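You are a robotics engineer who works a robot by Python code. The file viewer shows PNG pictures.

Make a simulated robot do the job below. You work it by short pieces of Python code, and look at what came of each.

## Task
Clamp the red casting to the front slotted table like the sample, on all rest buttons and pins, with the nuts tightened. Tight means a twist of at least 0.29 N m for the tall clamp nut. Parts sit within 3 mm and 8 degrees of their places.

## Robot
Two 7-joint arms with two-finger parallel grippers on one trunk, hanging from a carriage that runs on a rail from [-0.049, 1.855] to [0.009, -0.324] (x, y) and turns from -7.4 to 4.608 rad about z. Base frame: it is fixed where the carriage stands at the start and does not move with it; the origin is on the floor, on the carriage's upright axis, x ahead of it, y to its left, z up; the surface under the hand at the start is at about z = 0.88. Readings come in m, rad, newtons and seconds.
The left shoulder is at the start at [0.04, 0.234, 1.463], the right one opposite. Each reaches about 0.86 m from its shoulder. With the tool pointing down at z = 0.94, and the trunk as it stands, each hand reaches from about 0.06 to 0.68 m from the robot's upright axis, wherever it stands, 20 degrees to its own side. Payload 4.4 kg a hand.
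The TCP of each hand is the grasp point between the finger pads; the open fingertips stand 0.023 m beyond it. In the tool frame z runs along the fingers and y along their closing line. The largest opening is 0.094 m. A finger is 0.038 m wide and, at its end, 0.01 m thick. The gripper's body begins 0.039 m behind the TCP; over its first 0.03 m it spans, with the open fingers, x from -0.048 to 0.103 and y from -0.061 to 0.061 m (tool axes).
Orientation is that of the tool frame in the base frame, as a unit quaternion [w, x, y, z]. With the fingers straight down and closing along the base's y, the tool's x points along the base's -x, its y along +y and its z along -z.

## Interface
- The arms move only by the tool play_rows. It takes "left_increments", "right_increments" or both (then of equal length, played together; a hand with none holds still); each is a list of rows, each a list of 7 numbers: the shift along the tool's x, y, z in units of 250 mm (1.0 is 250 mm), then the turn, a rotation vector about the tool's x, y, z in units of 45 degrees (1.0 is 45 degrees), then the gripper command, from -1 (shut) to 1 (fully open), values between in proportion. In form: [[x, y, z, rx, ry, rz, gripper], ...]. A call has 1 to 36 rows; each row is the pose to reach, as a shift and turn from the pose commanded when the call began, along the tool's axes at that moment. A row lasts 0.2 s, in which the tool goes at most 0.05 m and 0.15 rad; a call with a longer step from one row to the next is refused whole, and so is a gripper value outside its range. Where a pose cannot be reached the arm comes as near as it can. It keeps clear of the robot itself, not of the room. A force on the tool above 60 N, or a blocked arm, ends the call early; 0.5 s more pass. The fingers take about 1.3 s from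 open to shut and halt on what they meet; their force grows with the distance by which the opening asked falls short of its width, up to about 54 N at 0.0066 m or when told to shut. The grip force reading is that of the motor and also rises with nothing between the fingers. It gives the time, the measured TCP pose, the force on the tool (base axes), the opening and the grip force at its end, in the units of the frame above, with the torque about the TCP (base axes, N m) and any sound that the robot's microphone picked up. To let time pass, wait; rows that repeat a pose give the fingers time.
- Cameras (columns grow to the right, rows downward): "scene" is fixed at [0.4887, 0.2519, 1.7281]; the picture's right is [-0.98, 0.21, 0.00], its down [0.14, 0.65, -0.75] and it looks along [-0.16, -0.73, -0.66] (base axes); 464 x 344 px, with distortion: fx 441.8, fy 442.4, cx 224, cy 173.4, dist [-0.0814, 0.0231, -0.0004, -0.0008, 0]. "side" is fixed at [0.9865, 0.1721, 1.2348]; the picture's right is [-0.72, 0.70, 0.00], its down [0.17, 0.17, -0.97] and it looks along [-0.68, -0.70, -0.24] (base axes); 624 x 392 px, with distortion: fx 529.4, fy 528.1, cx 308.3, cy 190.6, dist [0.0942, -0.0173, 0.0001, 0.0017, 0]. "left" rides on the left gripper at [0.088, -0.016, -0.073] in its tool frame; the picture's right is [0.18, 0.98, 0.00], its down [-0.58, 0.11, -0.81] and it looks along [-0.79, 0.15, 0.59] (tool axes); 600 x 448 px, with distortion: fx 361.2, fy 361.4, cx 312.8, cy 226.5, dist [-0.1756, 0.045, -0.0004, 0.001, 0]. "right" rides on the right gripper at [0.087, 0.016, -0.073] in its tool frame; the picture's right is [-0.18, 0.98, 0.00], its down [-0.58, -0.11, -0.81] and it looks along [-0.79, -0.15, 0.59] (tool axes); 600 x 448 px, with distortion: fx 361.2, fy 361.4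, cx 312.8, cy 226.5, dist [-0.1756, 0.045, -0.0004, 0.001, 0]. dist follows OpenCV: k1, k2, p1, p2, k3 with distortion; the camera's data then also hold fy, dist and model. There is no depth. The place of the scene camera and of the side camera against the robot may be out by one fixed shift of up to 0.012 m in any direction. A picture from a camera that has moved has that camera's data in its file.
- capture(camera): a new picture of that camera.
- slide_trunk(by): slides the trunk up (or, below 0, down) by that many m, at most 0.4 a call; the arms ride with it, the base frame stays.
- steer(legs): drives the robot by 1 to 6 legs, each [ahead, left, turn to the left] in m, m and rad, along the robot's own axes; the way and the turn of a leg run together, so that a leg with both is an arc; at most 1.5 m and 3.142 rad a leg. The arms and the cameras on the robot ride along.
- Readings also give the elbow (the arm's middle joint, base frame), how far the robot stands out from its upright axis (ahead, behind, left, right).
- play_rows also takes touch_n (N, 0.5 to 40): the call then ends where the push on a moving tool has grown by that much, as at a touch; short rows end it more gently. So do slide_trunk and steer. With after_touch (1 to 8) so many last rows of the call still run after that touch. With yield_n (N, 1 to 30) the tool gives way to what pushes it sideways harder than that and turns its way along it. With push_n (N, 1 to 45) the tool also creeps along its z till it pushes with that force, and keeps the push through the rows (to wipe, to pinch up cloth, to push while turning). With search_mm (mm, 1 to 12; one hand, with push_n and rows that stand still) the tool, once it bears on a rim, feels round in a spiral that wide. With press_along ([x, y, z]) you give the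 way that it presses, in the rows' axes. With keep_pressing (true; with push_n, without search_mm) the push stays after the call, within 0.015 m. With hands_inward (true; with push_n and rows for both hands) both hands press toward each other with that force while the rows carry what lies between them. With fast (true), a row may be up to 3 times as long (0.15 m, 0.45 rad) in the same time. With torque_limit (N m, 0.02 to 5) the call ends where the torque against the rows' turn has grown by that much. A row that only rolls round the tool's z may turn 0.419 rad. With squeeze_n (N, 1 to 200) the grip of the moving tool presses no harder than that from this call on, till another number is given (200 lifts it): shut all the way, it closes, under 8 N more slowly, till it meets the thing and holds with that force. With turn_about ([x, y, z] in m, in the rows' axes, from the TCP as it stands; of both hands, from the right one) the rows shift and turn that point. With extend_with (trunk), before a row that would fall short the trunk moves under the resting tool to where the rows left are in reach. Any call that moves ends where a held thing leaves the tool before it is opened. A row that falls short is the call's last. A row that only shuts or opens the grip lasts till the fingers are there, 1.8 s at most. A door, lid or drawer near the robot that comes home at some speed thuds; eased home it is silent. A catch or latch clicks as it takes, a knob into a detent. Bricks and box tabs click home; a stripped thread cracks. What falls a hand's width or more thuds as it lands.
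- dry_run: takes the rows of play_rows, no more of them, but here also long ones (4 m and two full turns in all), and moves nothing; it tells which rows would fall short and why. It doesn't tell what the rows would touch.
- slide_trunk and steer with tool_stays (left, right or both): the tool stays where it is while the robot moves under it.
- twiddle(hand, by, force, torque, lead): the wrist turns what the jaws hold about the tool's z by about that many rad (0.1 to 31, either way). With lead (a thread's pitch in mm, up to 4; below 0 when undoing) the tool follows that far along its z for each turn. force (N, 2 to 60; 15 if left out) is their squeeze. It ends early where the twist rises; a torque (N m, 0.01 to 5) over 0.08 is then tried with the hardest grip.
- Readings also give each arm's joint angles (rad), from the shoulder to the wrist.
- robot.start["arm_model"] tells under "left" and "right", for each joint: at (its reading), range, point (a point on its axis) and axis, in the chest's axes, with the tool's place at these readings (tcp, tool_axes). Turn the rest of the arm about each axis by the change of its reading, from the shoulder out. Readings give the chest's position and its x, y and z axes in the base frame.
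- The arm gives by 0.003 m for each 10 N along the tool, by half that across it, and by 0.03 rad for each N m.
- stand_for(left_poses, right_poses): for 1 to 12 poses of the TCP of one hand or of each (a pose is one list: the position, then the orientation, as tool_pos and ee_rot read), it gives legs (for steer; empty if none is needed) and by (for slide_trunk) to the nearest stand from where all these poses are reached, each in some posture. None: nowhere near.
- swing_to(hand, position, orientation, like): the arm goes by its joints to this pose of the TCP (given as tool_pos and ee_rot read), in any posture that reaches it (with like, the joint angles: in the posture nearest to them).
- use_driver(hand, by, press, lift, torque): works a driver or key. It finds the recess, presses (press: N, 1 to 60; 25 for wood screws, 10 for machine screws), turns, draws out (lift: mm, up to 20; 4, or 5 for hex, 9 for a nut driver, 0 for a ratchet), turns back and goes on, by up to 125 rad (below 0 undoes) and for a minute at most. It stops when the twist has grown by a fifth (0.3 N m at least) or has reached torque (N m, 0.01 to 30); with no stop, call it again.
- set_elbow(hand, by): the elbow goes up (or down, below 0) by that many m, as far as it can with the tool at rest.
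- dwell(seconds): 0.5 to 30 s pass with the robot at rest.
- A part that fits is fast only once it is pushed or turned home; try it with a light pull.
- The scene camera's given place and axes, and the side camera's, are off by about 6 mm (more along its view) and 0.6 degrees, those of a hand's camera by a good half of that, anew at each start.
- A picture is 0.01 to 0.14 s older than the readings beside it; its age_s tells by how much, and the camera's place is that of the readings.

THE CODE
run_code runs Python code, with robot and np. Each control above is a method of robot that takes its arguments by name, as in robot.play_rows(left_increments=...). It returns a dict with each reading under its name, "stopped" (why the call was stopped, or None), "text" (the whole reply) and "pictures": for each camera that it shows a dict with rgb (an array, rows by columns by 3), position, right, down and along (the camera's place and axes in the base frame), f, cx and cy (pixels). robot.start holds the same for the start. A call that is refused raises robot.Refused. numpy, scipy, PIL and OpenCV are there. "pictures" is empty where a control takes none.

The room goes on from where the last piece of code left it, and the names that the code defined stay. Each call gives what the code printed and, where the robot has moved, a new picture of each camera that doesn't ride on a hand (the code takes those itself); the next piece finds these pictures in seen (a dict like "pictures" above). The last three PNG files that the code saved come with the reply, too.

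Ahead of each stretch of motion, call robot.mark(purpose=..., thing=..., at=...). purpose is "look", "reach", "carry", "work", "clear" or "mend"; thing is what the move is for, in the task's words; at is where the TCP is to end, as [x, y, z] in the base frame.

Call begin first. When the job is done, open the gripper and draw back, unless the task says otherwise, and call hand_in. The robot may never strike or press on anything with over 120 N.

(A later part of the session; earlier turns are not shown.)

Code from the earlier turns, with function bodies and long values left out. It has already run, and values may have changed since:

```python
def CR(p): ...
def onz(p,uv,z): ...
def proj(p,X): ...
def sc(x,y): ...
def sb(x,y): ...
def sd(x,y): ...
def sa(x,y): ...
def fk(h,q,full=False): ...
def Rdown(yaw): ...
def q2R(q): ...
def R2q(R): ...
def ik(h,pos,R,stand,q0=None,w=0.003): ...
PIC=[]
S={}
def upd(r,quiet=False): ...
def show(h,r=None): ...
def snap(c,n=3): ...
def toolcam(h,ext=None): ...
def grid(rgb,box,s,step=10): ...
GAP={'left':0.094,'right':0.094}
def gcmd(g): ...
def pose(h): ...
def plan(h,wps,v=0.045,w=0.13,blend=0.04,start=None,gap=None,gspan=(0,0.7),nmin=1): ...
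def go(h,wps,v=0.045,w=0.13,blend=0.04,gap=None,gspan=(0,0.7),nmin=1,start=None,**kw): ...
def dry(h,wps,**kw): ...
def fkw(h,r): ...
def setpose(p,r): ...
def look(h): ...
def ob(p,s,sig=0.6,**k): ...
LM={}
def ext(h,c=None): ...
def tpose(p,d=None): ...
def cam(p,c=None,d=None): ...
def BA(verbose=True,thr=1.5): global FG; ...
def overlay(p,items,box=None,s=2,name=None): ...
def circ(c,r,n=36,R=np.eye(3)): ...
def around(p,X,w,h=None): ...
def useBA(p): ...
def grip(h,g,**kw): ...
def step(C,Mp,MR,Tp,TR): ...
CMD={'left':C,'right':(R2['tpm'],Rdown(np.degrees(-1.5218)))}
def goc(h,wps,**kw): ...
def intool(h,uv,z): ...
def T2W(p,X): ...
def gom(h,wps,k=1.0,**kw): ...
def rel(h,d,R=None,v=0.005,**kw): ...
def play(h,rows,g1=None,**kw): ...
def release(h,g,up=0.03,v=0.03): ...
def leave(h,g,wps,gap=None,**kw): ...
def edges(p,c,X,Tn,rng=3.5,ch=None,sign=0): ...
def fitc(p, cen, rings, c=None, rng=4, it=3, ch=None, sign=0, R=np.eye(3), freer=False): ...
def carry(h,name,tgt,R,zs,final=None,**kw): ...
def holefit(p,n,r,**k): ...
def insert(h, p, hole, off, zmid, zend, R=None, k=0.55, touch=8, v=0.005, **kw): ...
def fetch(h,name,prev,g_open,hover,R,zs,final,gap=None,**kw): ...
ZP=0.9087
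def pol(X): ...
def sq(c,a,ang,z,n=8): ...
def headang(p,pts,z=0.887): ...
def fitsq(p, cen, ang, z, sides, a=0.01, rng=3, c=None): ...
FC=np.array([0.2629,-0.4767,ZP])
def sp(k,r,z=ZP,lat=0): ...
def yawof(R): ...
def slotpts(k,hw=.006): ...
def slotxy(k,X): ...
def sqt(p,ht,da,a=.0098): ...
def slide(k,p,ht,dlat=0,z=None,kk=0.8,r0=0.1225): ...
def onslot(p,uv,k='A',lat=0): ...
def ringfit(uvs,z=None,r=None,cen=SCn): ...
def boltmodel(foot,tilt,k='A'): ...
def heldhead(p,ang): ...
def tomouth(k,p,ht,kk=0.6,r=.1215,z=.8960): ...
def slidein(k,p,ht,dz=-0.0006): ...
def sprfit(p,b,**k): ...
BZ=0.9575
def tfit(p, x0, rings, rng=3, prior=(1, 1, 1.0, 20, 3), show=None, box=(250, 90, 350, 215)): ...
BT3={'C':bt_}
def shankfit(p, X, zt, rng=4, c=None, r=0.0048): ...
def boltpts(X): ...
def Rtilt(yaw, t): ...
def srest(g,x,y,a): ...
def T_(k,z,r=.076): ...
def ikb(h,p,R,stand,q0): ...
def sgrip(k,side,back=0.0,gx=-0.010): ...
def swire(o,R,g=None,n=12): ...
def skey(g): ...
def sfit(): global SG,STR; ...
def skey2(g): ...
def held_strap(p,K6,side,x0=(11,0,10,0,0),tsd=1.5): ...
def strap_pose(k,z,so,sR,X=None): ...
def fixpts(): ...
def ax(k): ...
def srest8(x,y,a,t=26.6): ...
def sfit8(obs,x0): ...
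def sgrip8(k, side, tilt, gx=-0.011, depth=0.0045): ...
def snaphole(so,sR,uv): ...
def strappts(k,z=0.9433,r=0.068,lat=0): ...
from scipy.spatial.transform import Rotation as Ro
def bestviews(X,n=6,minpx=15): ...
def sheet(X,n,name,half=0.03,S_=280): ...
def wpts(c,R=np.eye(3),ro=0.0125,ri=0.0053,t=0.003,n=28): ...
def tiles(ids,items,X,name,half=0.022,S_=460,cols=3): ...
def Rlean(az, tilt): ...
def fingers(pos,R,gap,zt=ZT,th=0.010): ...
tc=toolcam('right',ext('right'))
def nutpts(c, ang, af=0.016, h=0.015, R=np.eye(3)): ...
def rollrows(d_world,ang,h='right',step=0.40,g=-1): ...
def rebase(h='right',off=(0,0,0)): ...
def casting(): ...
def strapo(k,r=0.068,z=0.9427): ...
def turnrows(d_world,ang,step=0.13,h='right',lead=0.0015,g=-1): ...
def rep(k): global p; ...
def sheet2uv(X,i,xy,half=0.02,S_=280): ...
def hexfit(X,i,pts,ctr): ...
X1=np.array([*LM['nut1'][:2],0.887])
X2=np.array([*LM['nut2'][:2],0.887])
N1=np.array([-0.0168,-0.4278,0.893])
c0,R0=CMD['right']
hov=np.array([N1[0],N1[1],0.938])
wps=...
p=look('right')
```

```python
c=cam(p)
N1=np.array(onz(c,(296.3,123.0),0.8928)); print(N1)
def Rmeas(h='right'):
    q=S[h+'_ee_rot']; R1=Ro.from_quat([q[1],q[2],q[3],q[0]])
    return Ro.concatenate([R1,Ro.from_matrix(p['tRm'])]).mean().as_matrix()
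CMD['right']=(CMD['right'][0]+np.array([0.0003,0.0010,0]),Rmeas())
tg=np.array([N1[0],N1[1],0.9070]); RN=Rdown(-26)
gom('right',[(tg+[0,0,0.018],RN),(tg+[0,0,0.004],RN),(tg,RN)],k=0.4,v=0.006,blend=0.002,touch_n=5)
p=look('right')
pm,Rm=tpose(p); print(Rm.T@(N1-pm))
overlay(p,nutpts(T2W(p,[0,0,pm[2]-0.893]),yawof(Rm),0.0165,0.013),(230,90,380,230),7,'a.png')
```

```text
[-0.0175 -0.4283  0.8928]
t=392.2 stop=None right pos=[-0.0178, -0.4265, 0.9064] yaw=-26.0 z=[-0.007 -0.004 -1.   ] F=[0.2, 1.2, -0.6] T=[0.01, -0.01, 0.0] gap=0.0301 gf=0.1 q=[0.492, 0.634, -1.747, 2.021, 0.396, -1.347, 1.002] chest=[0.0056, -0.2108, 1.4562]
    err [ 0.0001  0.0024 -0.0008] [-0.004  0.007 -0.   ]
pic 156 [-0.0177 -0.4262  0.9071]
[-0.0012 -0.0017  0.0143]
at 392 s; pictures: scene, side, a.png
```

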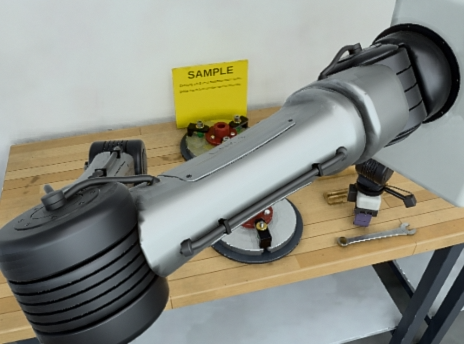

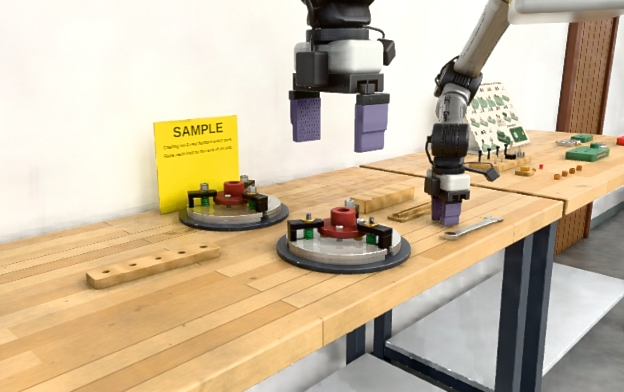

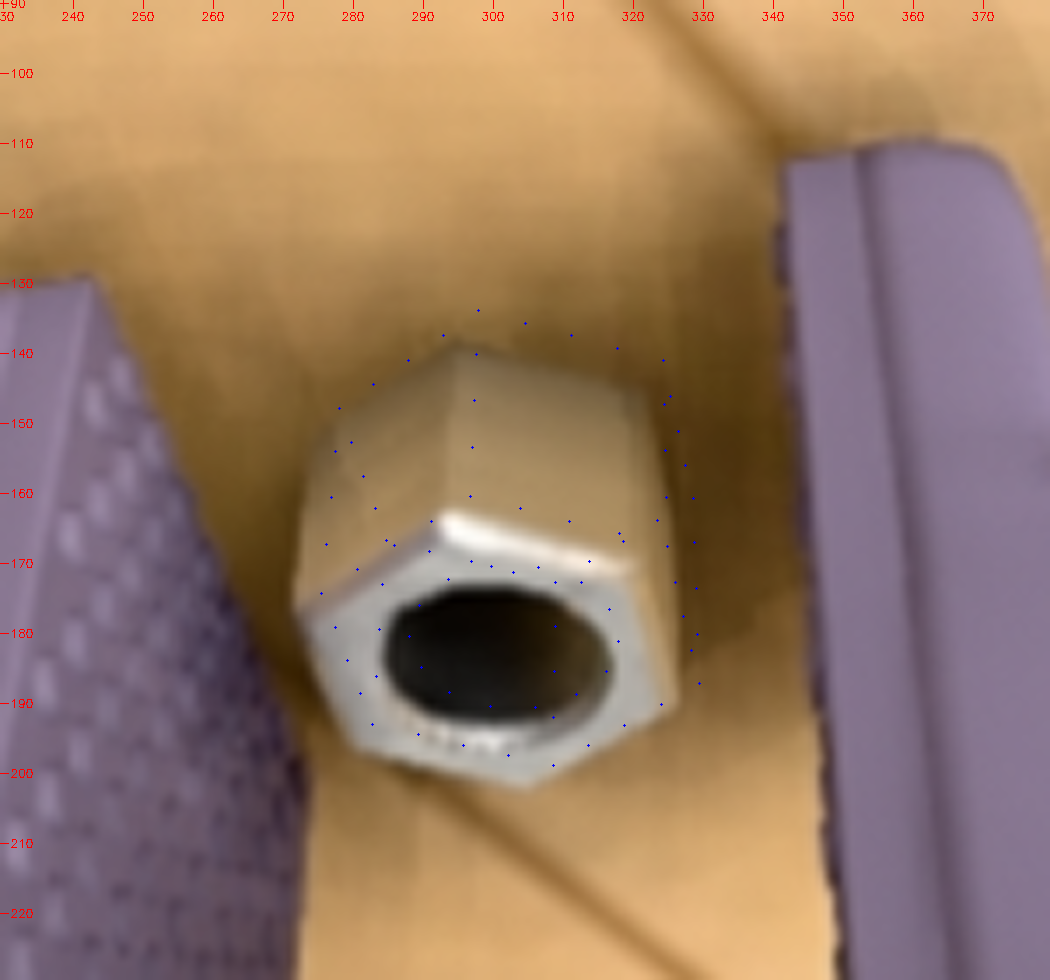

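```python
def shutshift(dt,sq=30,n=6):
    c0,R0=CMD['right']
    upd(robot.play_rows(right_increments=[list(np.array(dt)/0.25)+[0,0,0,-1]]*n,squeeze_n=sq))
    CMD['right']=(c0+R0@np.array(dt),R0); GAP['right']=0.0; show('right')
shutshift([-0.0015,-0.0012,0])
p=look('right')
pm,Rm=tpose(p); print(Rm.T@(N1-pm))
overlay(p,nutpts(T2W(p,[0,0,0.0140]),yawof(Rm),0.0165,0.013),(230,90,380,230),7,'a.png')
c0,R0=CMD['right']
for k in 'AB':
  for y in (85,100,115):
    print(k,y,end=' ')
    dry('right',[(c0+[0,0,0.06],R0),(np.array([*BT3[k][:2],1.01]),Rdown(y)),(np.array([*BT3[k][:2],0.978]),Rdown(y))],start=CMD['right'])
```

```text
t=393.6 stop=None right pos=[-0.0151, -0.4281, 0.9062] yaw=-26.1 z=[-0.004  0.007 -1.   ] F=[0.7, 0.0, -0.4] T=[0.0, -0.01, 0.01] gap=0.0164 gf=26.5 q=[0.496, 0.634, -1.744, 2.012, 0.408, -1.337, 0.993] chest=[0.0056, -0.2108, 1.4562]
pic 157 [-0.0152 -0.4281  0.9058]
[ 0.0018 -0.0012  0.013 ]
A 85 19 every row is in reach
A 100 21 every row is in reach
A 115 23 every row is in reach
B 85 19 every row is in reach
B 100 21 every row is in reach
B 115 23 every row is in reach
at 394 s; pictures: scene, side, a.png
```

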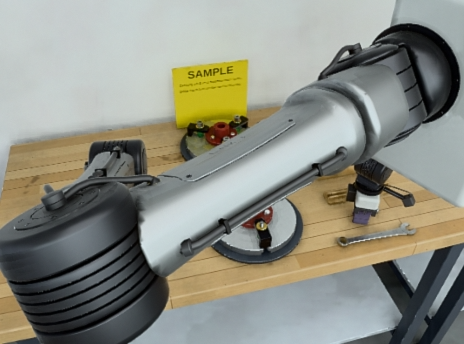

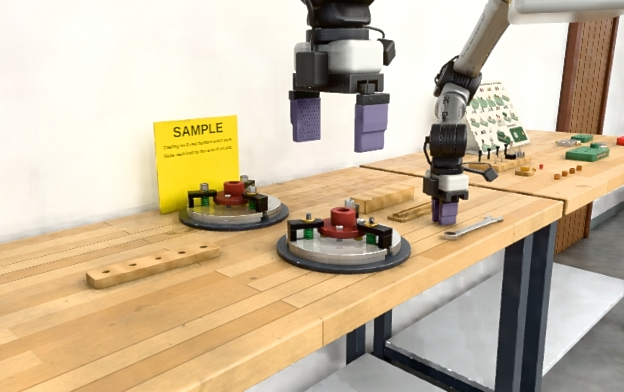

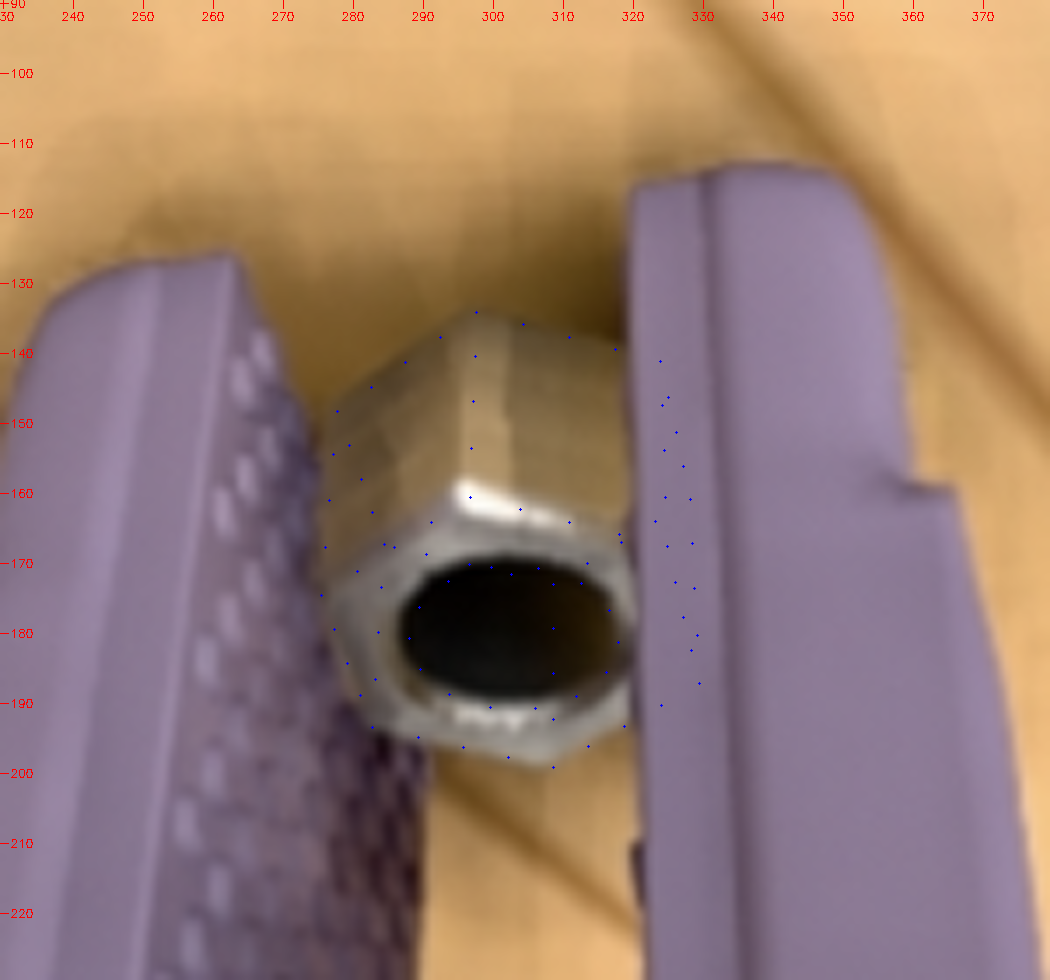

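```python
nb=np.array([0.0006,0,0.0263])
RN=Rdown(85)
btA=np.array([0.3243,-0.5097,BZ])
tg=btA+[0,0,0.019]-RN@nb
robot.mark(purpose='carry',thing='tall clamp nut',at=(btA-[0,0,0.006]-RN@nb).tolist())
c0,R0=CMD['right']
goc('right',[(c0+[0,0,0.06],R0),(np.array([0.10,-0.455,1.02]),Rdown(15)),(tg+[-0.02,0.004,0.014],RN),(tg,RN)],blend=0.02,v=0.04,w=0.14)
p=look('right')
pm,Rm=tpose(p)
overlay(p,[circ(btA,0.0042,16),circ(btA-[0,0,0.0118],0.012,24)]+nutpts(T2W(p,nb-[0,0,0.013]),yawof(Rm),0.0165,0.013),(230,60,380,210),7,'a.png')
print([l for l in S['text'].split('\n') if 'allow' in l])
```

```text
t=397.6 stop=None right pos=[0.3259, -0.5074, 1.0025] yaw=84.9 z=[-0.004  0.002 -1.   ] F=[0.1, -0.7, -0.1] T=[-0.03, -0.03, -0.03] gap=0.0163 gf=26.5 q=[1.091, -0.122, -1.838, 1.244, 1.168, -1.25, -1.066] chest=[0.0057, -0.2108, 1.4557]
    err [ 0.0015  0.0017 -0.0003] [ 0.002  0.004 -0.002]
pic 158 [ 0.3253 -0.5079  1.0016]
["right joints allow a turn about the tool's z of: [4.538, -1.92]"]
at 398 s; pictures: scene, side, a.png
```

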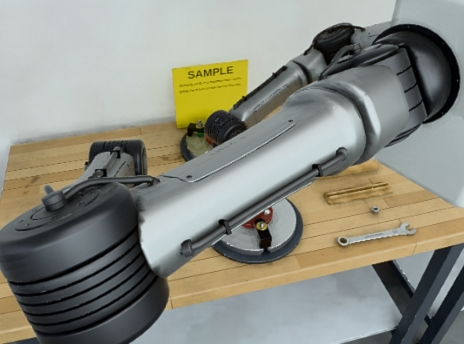

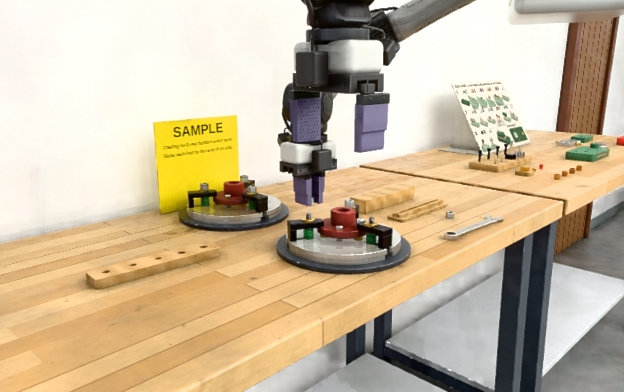

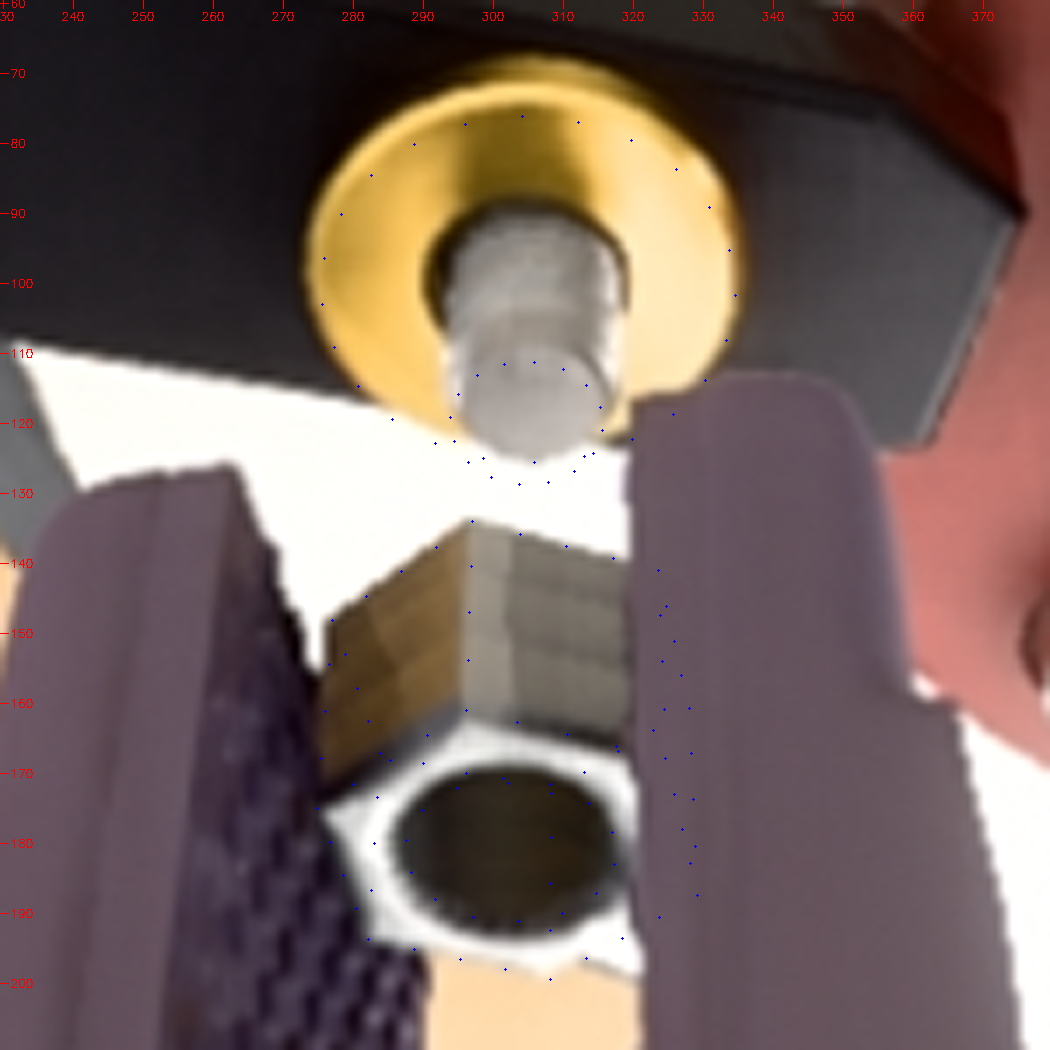

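```python
def mpose(p):
    return (np.array(S['right_tool_pos'])+p['tpm'])/2, Rmeas()
def wpt(p,uv,z):
    pm,Rm=mpose(p); a=np.array(onz(tc,uv,0.0)); b=np.array(onz(tc,uv,0.05))
    A=pm+Rm@a; B=pm+Rm@b; return A+(B-A)*(z-A[2])/(B[2]-A[2])
btA=wpt(p,(305.7,116.8),BZ); print(btA,slotxy('A',btA))
btA=0.7*btA+0.3*np.array([0.3243,-0.5097,BZ])
RN=CMD['right'][1]
tg=btA+[0,0,0.003]-RN@nb
gom('right',[(tg+[0,0,0.005],None),(tg,None)],k=0.5,v=0.007,blend=0.002)
p=look('right')
pm,Rm=mpose(p)
print(pm+Rm@nb-btA)
overlay(p,[circ(btA,0.0042,16),circ(btA-[0,0,0.0118],0.012,24),circ(btA-[0,0,0.0118],0.0049,16)],(230,60,380,210),7,'a.png')
```

```text
[ 0.3239 -0.5106  0.9575] [ 0.0698 -0.0005  0.9575]
t=399.0 stop=None right pos=[0.3252, -0.5086, 0.9857] yaw=84.8 z=[-0.001  0.001 -1.   ] F=[0.4, -0.3, 0.5] T=[0.02, 0.01, 0.01] gap=0.0163 gf=27.5 q=[1.065, -0.129, -1.848, 1.204, 1.154, -1.225, -1.086] chest=[0.0065, -0.2094, 1.4558]
    err [ 0.0016  0.0017 -0.0017] [ 0.001  0.001 -0.003]
pic 159 [ 0.3245 -0.5081  0.9859]
[0.0007 0.0014 0.002 ]
at 399 s; pictures: scene, side, a.png
```

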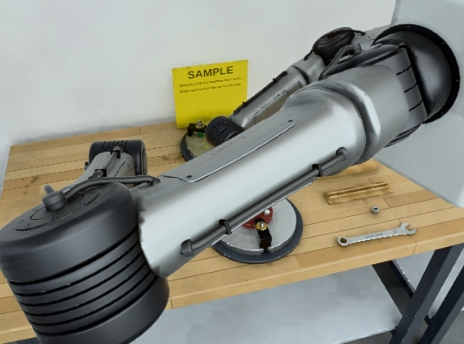

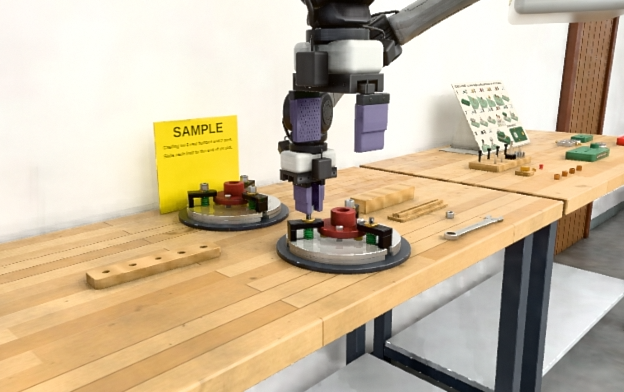

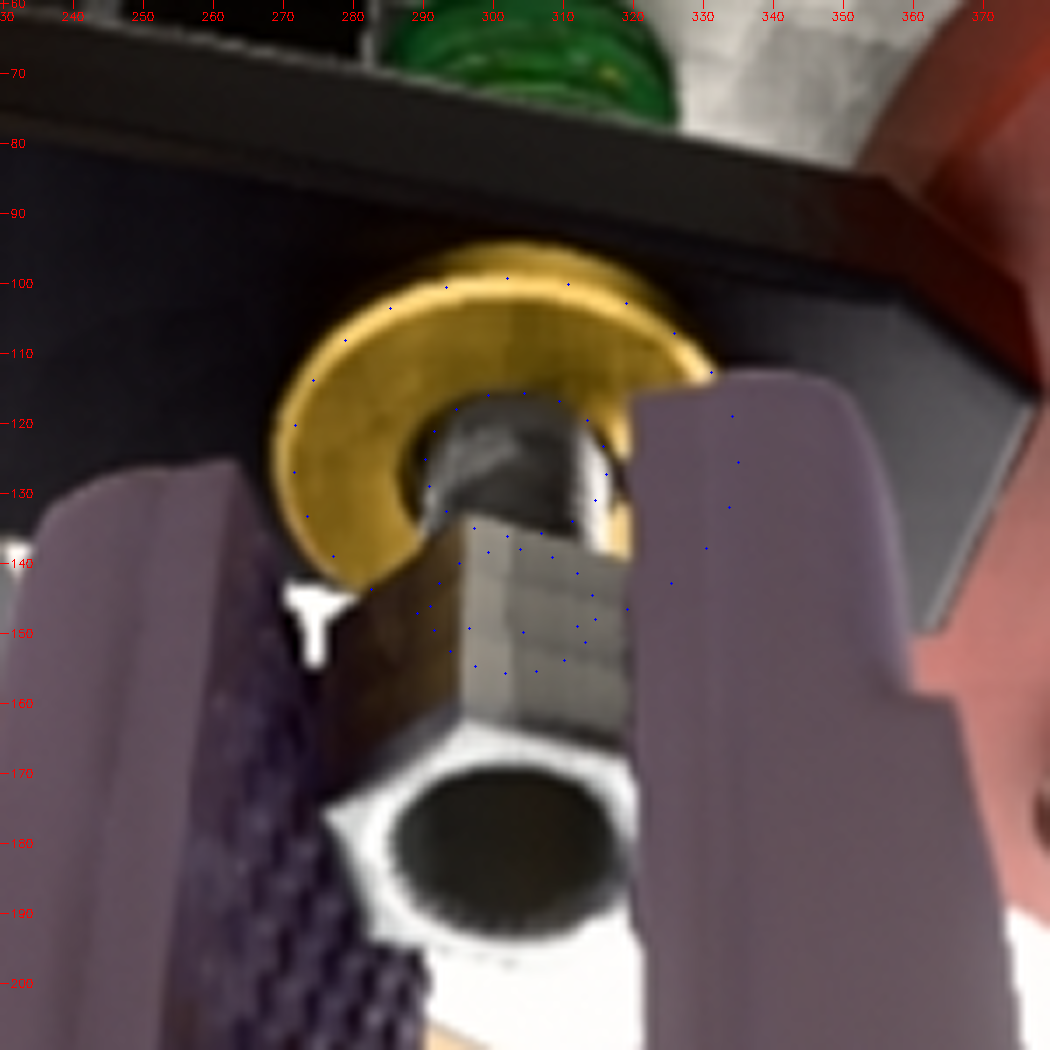

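```python
c0=CMD['right'][0].copy()
d=np.array([-0.0003,-0.0012,0])
goc('right',[(c0+d,None),(c0+d+[0,0,-0.0115],None)],v=0.002,blend=0.0004,touch_n=3)
p=look('right')
pm,Rm=mpose(p)
print(pm+Rm@nb-btA, slotxy('A',pm+Rm@nb), slotxy('A',pm))
itA=[strapo('A'),circ([*FC[:2],ZP],0.110,300),circ(sp('A',.068,0.9457),0.012,30),circ(sp('A',.068,ZP+0.001),0.0088,30)]
tiles([p],itA,sp('A',0.074,0.935),'a.png',half=0.045,S_=900,cols=1)
```

```text
t=401.2 stop=stopped in row 9 (right hand): the force on the tool changed by as much as was asked; the commanded pose now lies on the row's line, as far along as the tool got right pos=[0.3239, -0.5097, 0.9781] yaw=84.8 z=[-0.001  0.001 -1.   ] F=[0.0, 0.4, 0.4] T=[-0.02, 0.04, -0.01] gap=0.0163 gf=26.3 q=[1.051, -0.134, -1.852, 1.178, 1.147, -1.213, -1.098] chest=[0.0065, -0.2094, 1.4558]
    err [0.0006 0.0018 0.    ] [ 0.001  0.001 -0.003]
pic 160 [ 0.3244 -0.509   0.9777]
[ 0.      0.0004 -0.0059] [0.0696 0.0001 0.9516] [0.0694 0.0006 0.9779]
at 401 s; pictures: scene, side, a.png
```

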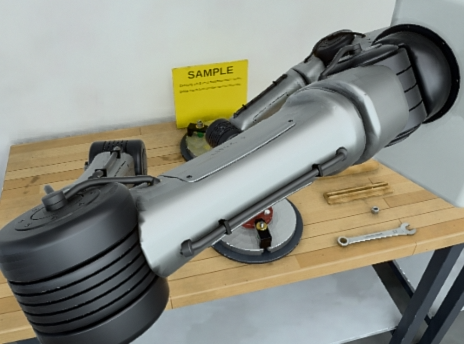

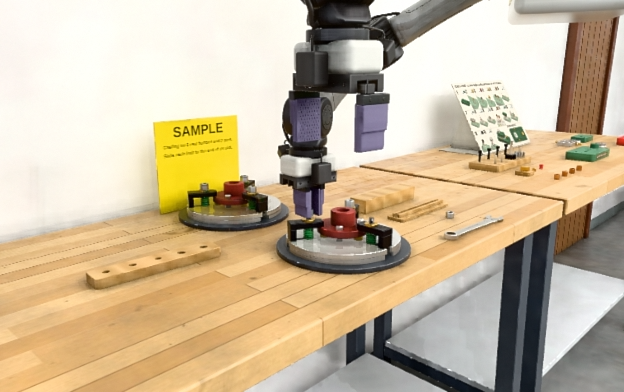

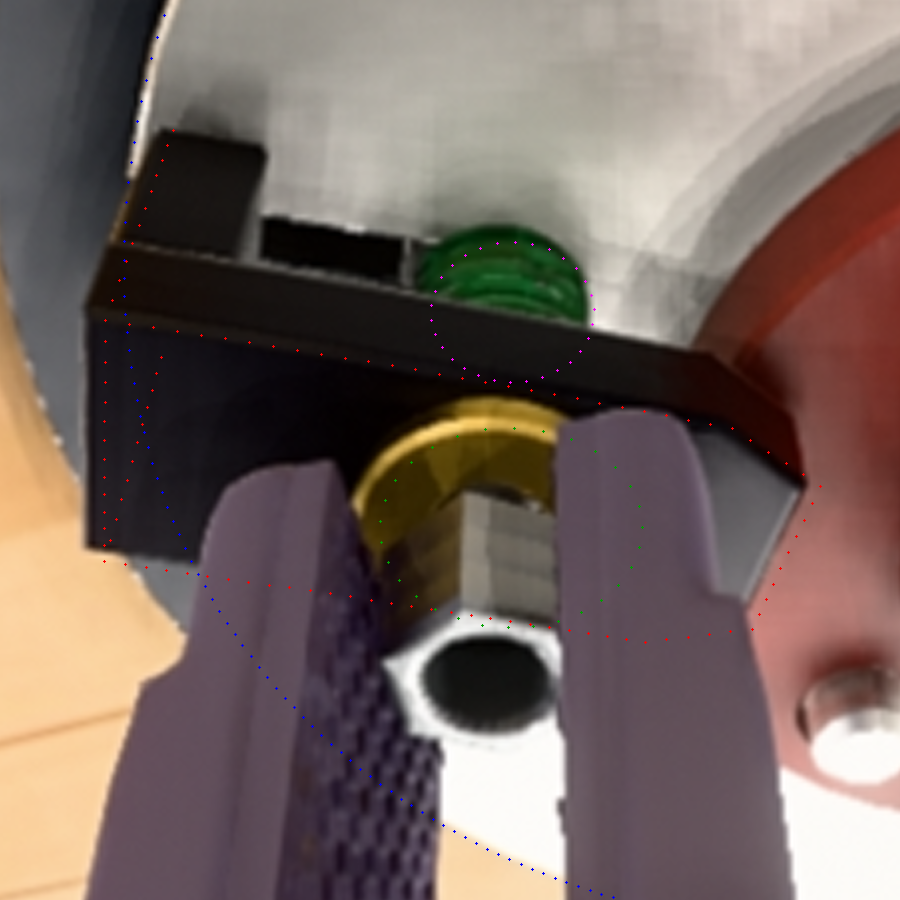

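```python
def gval(gap): return 2*gap/0.094-1
print(gcmd(0.028) if callable(gcmd) else None, gval(0.028))
TURN={}
def stroke(k,ang=np.radians(240),d=(0,0,0),tl=0.12,push=3):
    y0=yawof(Rmeas())
    rows=rollrows(d,ang)
    r=upd(robot.play_rows(right_increments=rows,push_n=push,torque_limit=tl))
    c0,R0=CMD['right']
    CMD['right']=(c0+np.array(d),Ro.from_rotvec([0,0,-ang]).as_matrix()@R0)
    rep(k)
    dy=(y0-yawof(Rmeas()))%360
    TURN[k]=TURN.get(k,0)+dy; print('   turned',round(dy,1),'total',round(TURN[k],1))
    return r
def back(k,ang=np.radians(240),d=(0,0,0),sq=30):
    c0,R0=CMD['right']; dt=list(R0.T@np.array(d)/0.25); g=gval(0.028)
    rows=[[0,0,0,0,0,0,g],dt+[0,0,-0.14/(np.pi/4),g]]
    n=int(np.ceil((ang-0.14)/0.41))
    for i in range(1,n+1): rows.append(dt+[0,0,-(0.14+(ang-0.14)*i/n)/(np.pi/4),g])
    rows.append(rows[-1][:6]+[g])
    rows.append(rows[-1][:6]+[-1])
    r=upd(robot.play_rows(right_increments=rows,squeeze_n=sq))
    CMD['right']=(c0+np.array(d),Ro.from_rotvec([0,0,ang]).as_matrix()@R0)
    rep(k); return r
er,el=[np.array(v) for v in ax('A')]
print(robot.dry_run(right_increments=rollrows(-0.0022*er+0.0008*el,np.radians(240)))['text'])
robot.mark(purpose='work',thing='tall clamp nut',at=[0.3226,-0.5092,0.972])
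r=stroke('A',d=-0.0022*er+0.0008*el)
tiles([p],itA,sp('A',0.074,0.935),'a.png',half=0.045,S_=900,cols=1)
if r['stopped'] is None:
    r=back('A',d=[0,0,0.0006])
    tiles([p],itA,sp('A',0.074,0.935),'b.png',half=0.045,S_=900,cols=1)
```

```text
-0.4042553191489362 -0.4042553191489362
every row is in reach
t=404.5 stop=None right pos=[0.3226, -0.5081, 0.9764] yaw=-155.2 z=[ 0.003 -0.005 -1.   ] F=[0.6, -2.3, 1.0] T=[-0.15, -0.1, 0.01] gap=0.0163 gf=25.7 q=[0.508, -0.204, -1.012, 1.192, 0.321, -1.628, 2.639] chest=[0.0066, -0.2097, 1.4559]
pic 161 [ 0.3228 -0.5086  0.9764]
TCP [0.0674 0.001  0.9764] [0.0678 0.0007 0.9764] ["right joints allow a turn about the tool's z of: [0.175, -6.109]"]
   turned 240.0 total 240.0
t=409.0 stop=None right pos=[0.3222, -0.5084, 0.978] yaw=85.1 z=[-0.001 -0.001 -1.   ] F=[0.0, 0.0, -0.9] T=[0.05, 0.03, 0.02] gap=0.0163 gf=26.3 q=[1.002, -0.12, -1.782, 1.185, 1.073, -1.262, -1.121] chest=[0.0065, -0.2094, 1.4562]
pic 162 [ 0.3222 -0.5077  0.9768]
TCP [0.0672 0.0006 0.978 ] [0.0669 0.0011 0.9768] ["right joints allow a turn about the tool's z of: [4.363, -1.92]"]
at 409 s; pictures: scene, side, a.png, b.png
```

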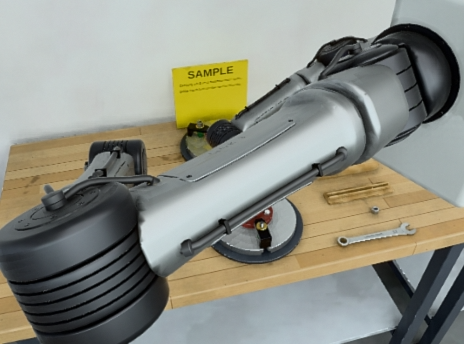

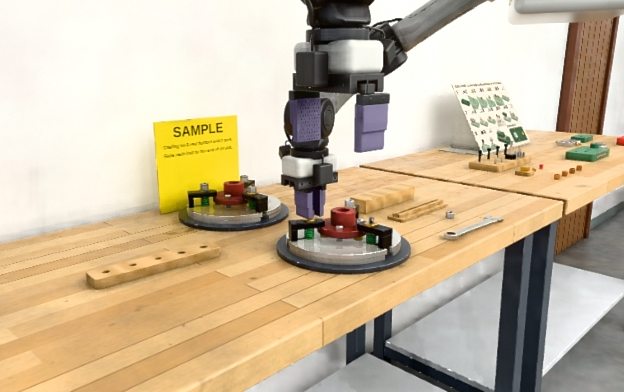

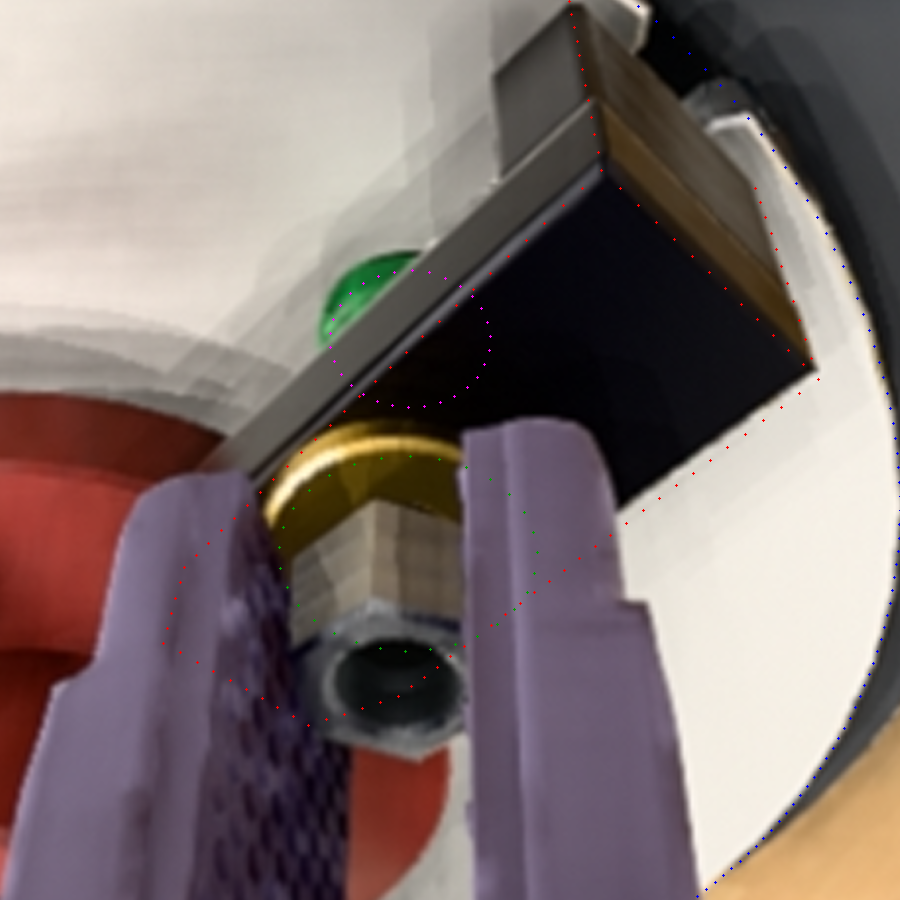

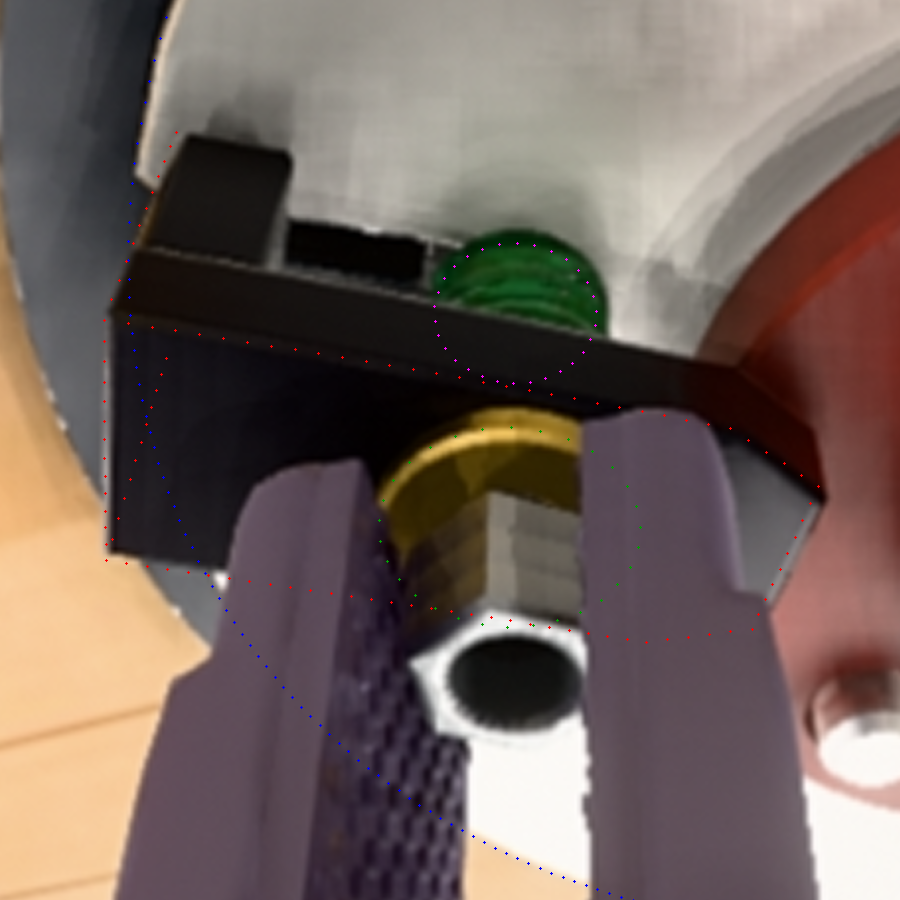

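```python
def cyc(k,n,z0,d0=(0,0,0)):
    d=np.array(d0,float)
    for i in range(n):
        r=stroke(k,d=d); d=np.zeros(3)
        if r['stopped'] is not None: return False
        zexp=z0-0.0015*TURN[k]/360; zm=mpose(p)[0][2]
        print('   z err mm',round((zm-zexp)*1e3,2))
        if abs(zm-zexp)>0.0016: return False
        r=back(k,d=[0,0,float(np.clip(0.6*(zexp-zm),-0.0006,0.0006))])
        if r['stopped'] is not None or not 0.0155<S['right_finger_gap']<0.0172: return False
    return True
print(cyc('A',4,0.9779,0.0004*er-0.0005*el))
tiles([p],itA,sp('A',0.074,0.935),'a.png',half=0.045,S_=900,cols=1)
```

```text
t=412.4 stop=stopped in row 12 (right hand): the arm was blocked (upper arm on the robot's body); the commanded pose is now the measured one right pos=[0.3239, -0.5111, 0.9765] yaw=-150.8 z=[ 0.001  0.002 -1.   ] F=[1.3, 1.1, 0.4] T=[0.09, -0.08, 0.03] gap=0.0162 gf=26.7 q=[0.459, -0.239, -0.918, 1.182, 0.227, -1.646, 2.491] chest=[0.0066, -0.2092, 1.4562]
pic 163 [ 0.3234 -0.5105  0.9757]
TCP [ 0.07   -0.001   0.9765] [ 0.0692 -0.0007  0.9757] ["right joints allow a turn about the tool's z of: [0.0, -6.109]"]
   turned 235.9 total 475.9
False
at 412 s; hardest press of base, trunk or arm so far: 34 N; pictures: scene, side, a.png
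```

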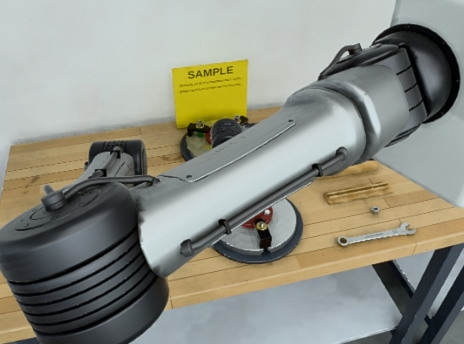

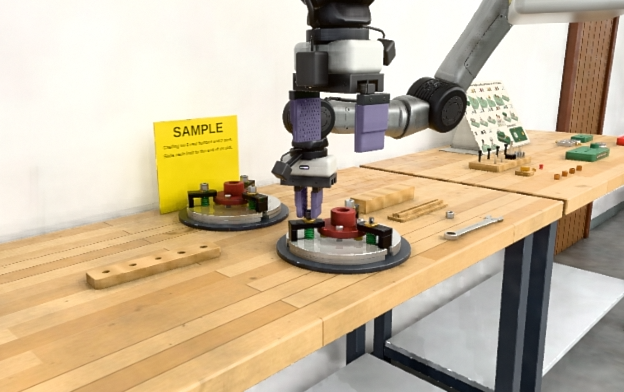

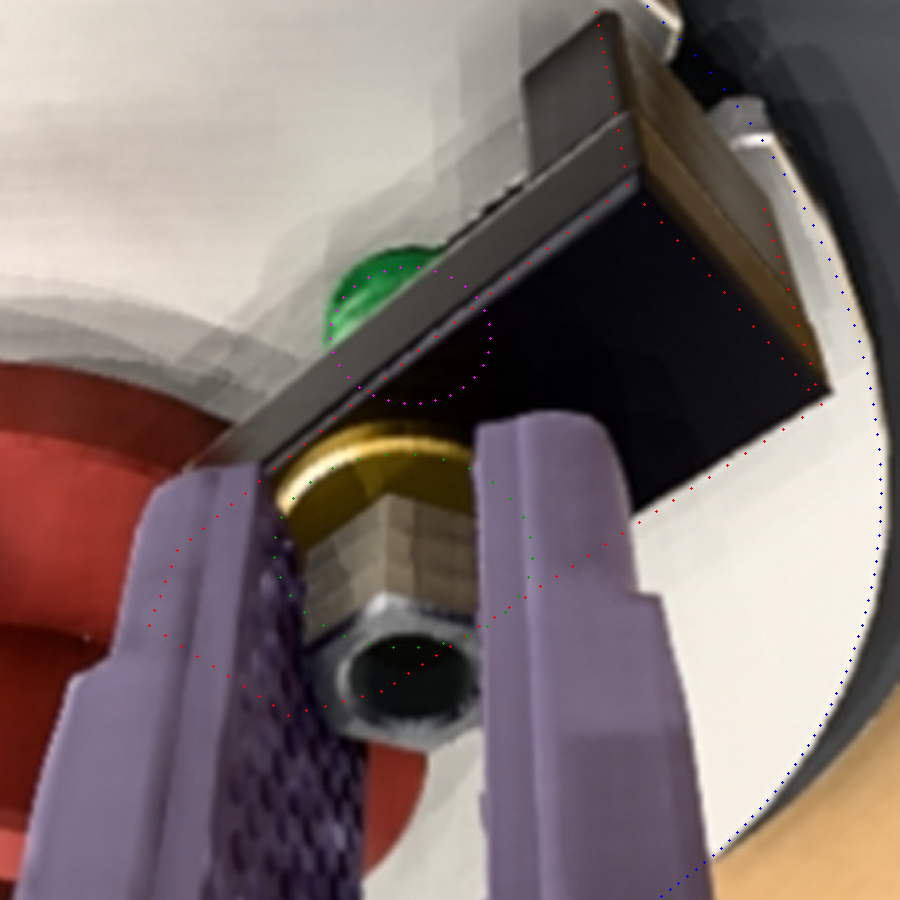

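```python
rebase('right')
robot.mark(purpose='work',thing='tall clamp nut',at=[0.3226,-0.5092,0.972])
r=back('A',d=-0.0016*er+0.0008*el)
print(S['right_elbow'])
print(robot.dry_run(right_increments=rollrows([0,0,0],np.radians(180)))['text'])
tiles([p],itA,sp('A',0.074,0.935),'a.png',half=0.045,S_=900,cols=1)
```

```text
t=416.9 stop=None right pos=[0.3225, -0.5077, 0.9745] yaw=89.2 z=[-0.003  0.    -1.   ] F=[-0.1, 0.0, -0.3] T=[-0.03, -0.03, 0.02] gap=0.0164 gf=26.3 q=[0.963, -0.11, -1.723, 1.185, 1.025, -1.297, -1.218] chest=[0.0065, -0.2094, 1.4556]
pic 164 [ 0.3221 -0.5075  0.9746]
TCP [0.0672 0.0013 0.9745] [0.0668 0.0013 0.9746] ["right joints allow a turn about the tool's z of: [4.014, -1.92]"]
[0.0227, -0.5879, 1.2392]
every row is in reach
at 417 s; hardest press of base, trunk or arm so far: 35 N; pictures: scene, side, a.png
```

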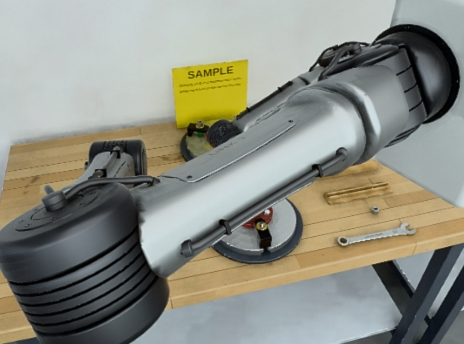

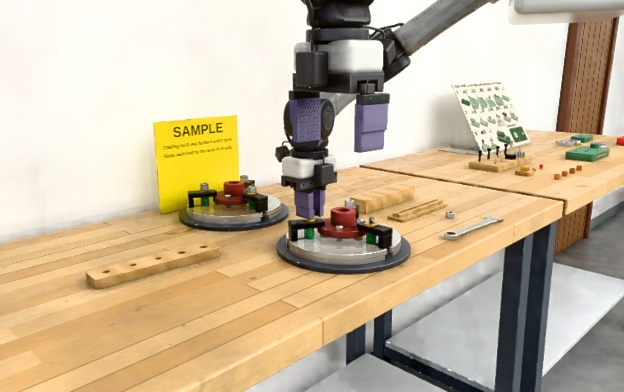

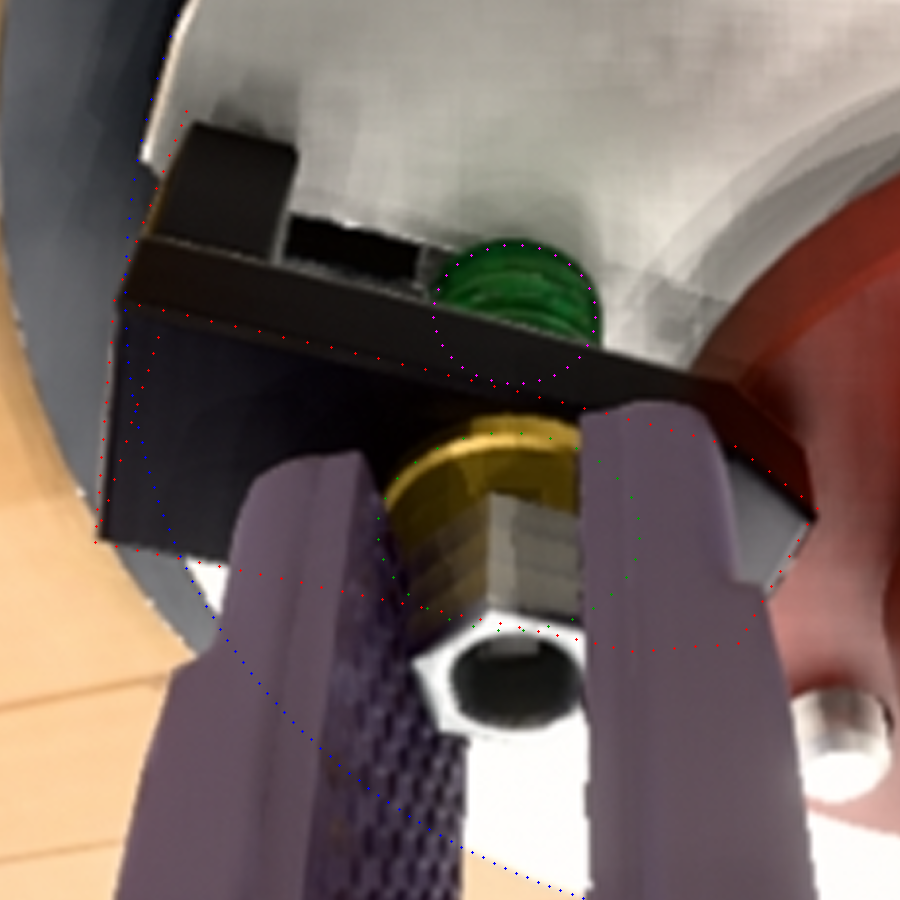

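```python
def allow():
    l=[l for l in S['text'].split('\n') if 'right joints allow' in l][0]
    return eval(l.split(':')[1])
def backok(ang):
    t=robot.dry_run(right_increments=[[0,0,0,0,0,-a/(np.pi/4),-0.4] for a in np.linspace(0,ang,int(np.ceil(ang/0.4))+1)[1:]])['text']
    if 'every row' not in t: print(t)
    return 'every row' in t
def cyc(k,angs,z0,d0=(0,0,0),ret=180):
    d=np.array(d0,float)
    for a in angs:
        if allow()[0]<np.radians(a+50): print('margin',allow()); return False
        r=stroke(k,ang=np.radians(a),d=d); d=np.zeros(3)
        print('   elbow',S['right_elbow'])
        if r['stopped'] is not None: return False
        zexp=z0-0.0015*TURN[k]/360; zm=mpose(p)[0][2]
        print('   z err mm',round((zm-zexp)*1e3,2))
        if abs(zm-zexp)>0.002: return False
        if not backok(np.radians(ret+15)): return False
        r=back(k,ang=np.radians(ret),d=[0,0,float(np.clip(0.7*(zexp-zm),-0.0006,0.001))])
        if r['stopped'] is not None or not 0.0155<S['right_finger_gap']<0.0172: return False
    return True
print(cyc('A',[150,180],0.9779,0.0005*er-0.0008*el))
tiles([p],itA,sp('A',0.074,0.935),'a.png',half=0.045,S_=900,cols=1)
```

```text
t=419.0 stop=None right pos=[0.324, -0.5108, 0.9739] yaw=-60.8 z=[ 0.001  0.002 -1.   ] F=[2.1, 0.0, 1.7] T=[0.08, -0.17, 0.03] gap=0.0163 gf=26.0 q=[0.63, -0.147, -1.206, 1.178, 0.534, -1.56, 1.121] chest=[0.0069, -0.2094, 1.4556]
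pic 165 [ 0.3241 -0.51    0.974 ]
TCP [ 0.07   -0.0007  0.9739] [0.0697 0.0001 0.974 ] ["right joints allow a turn about the tool's z of: [1.047, -4.538]"]
   turned 150.0 total 625.9
   elbow [-0.006, -0.5115, 1.1661]
   z err mm -1.33
t=422.9 stop=None right pos=[0.3227, -0.5095, 0.9724] yaw=119.3 z=[-0.    -0.004 -1.   ] F=[0.0, 0.6, 0.1] T=[0.02, 0.05, -0.02] gap=0.0164 gf=25.7 q=[0.981, -0.115, -1.754, 1.178, 1.047, -1.274, -1.735] chest=[0.0065, -0.2094, 1.4559]
pic 166 [ 0.3225 -0.51    0.9726]
TCP [ 0.0682 -0.0002  0.9724] [ 0.0682 -0.0007  0.9726] ["right joints allow a turn about the tool's z of: [4.189, -1.396]"]
t=425.4 stop=None right pos=[0.3227, -0.5094, 0.9724] yaw=-60.8 z=[ 0.004 -0.    -1.   ] F=[1.0, 0.0, 3.1] T=[0.05, -0.1, 0.03] gap=0.0165 gf=32.1 q=[0.583, -0.164, -1.136, 1.176, 0.459, -1.58, 1.075] chest=[0.0068, -0.2095, 1.456]
pic 167 [ 0.3227 -0.5094  0.9728]
TCP [ 0.0682 -0.0001  0.9724] [ 0.0682 -0.      0.9728] ["right joints allow a turn about the tool's z of: [0.698, -4.363]"]
   turned 180.1 total 806.0
   elbow [-0.0061, -0.4991, 1.1561]
   z err mm -1.95
t=429.6 stop=None right pos=[0.3221, -0.5086, 0.9726] yaw=119.2 z=[-0.002 -0.003 -1.   ] F=[0.0, -0.8, 0.9] T=[-0.01, -0.01, -0.02] gap=0.0163 gf=26.1 q=[0.949, -0.112, -1.712, 1.176, 1.005, -1.302, -1.751] chest=[0.0066, -0.2094, 1.4557]
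pic 168 [ 0.3218 -0.5086  0.9721]
TCP [0.0672 0.0003 0.9726] [0.067  0.0002 0.9721] ["right joints allow a turn about the tool's z of: [3.84, -1.396]"]
True
at 430 s; hardest press of base, trunk or arm so far: 35 N; pictures: scene, side, a.png
```

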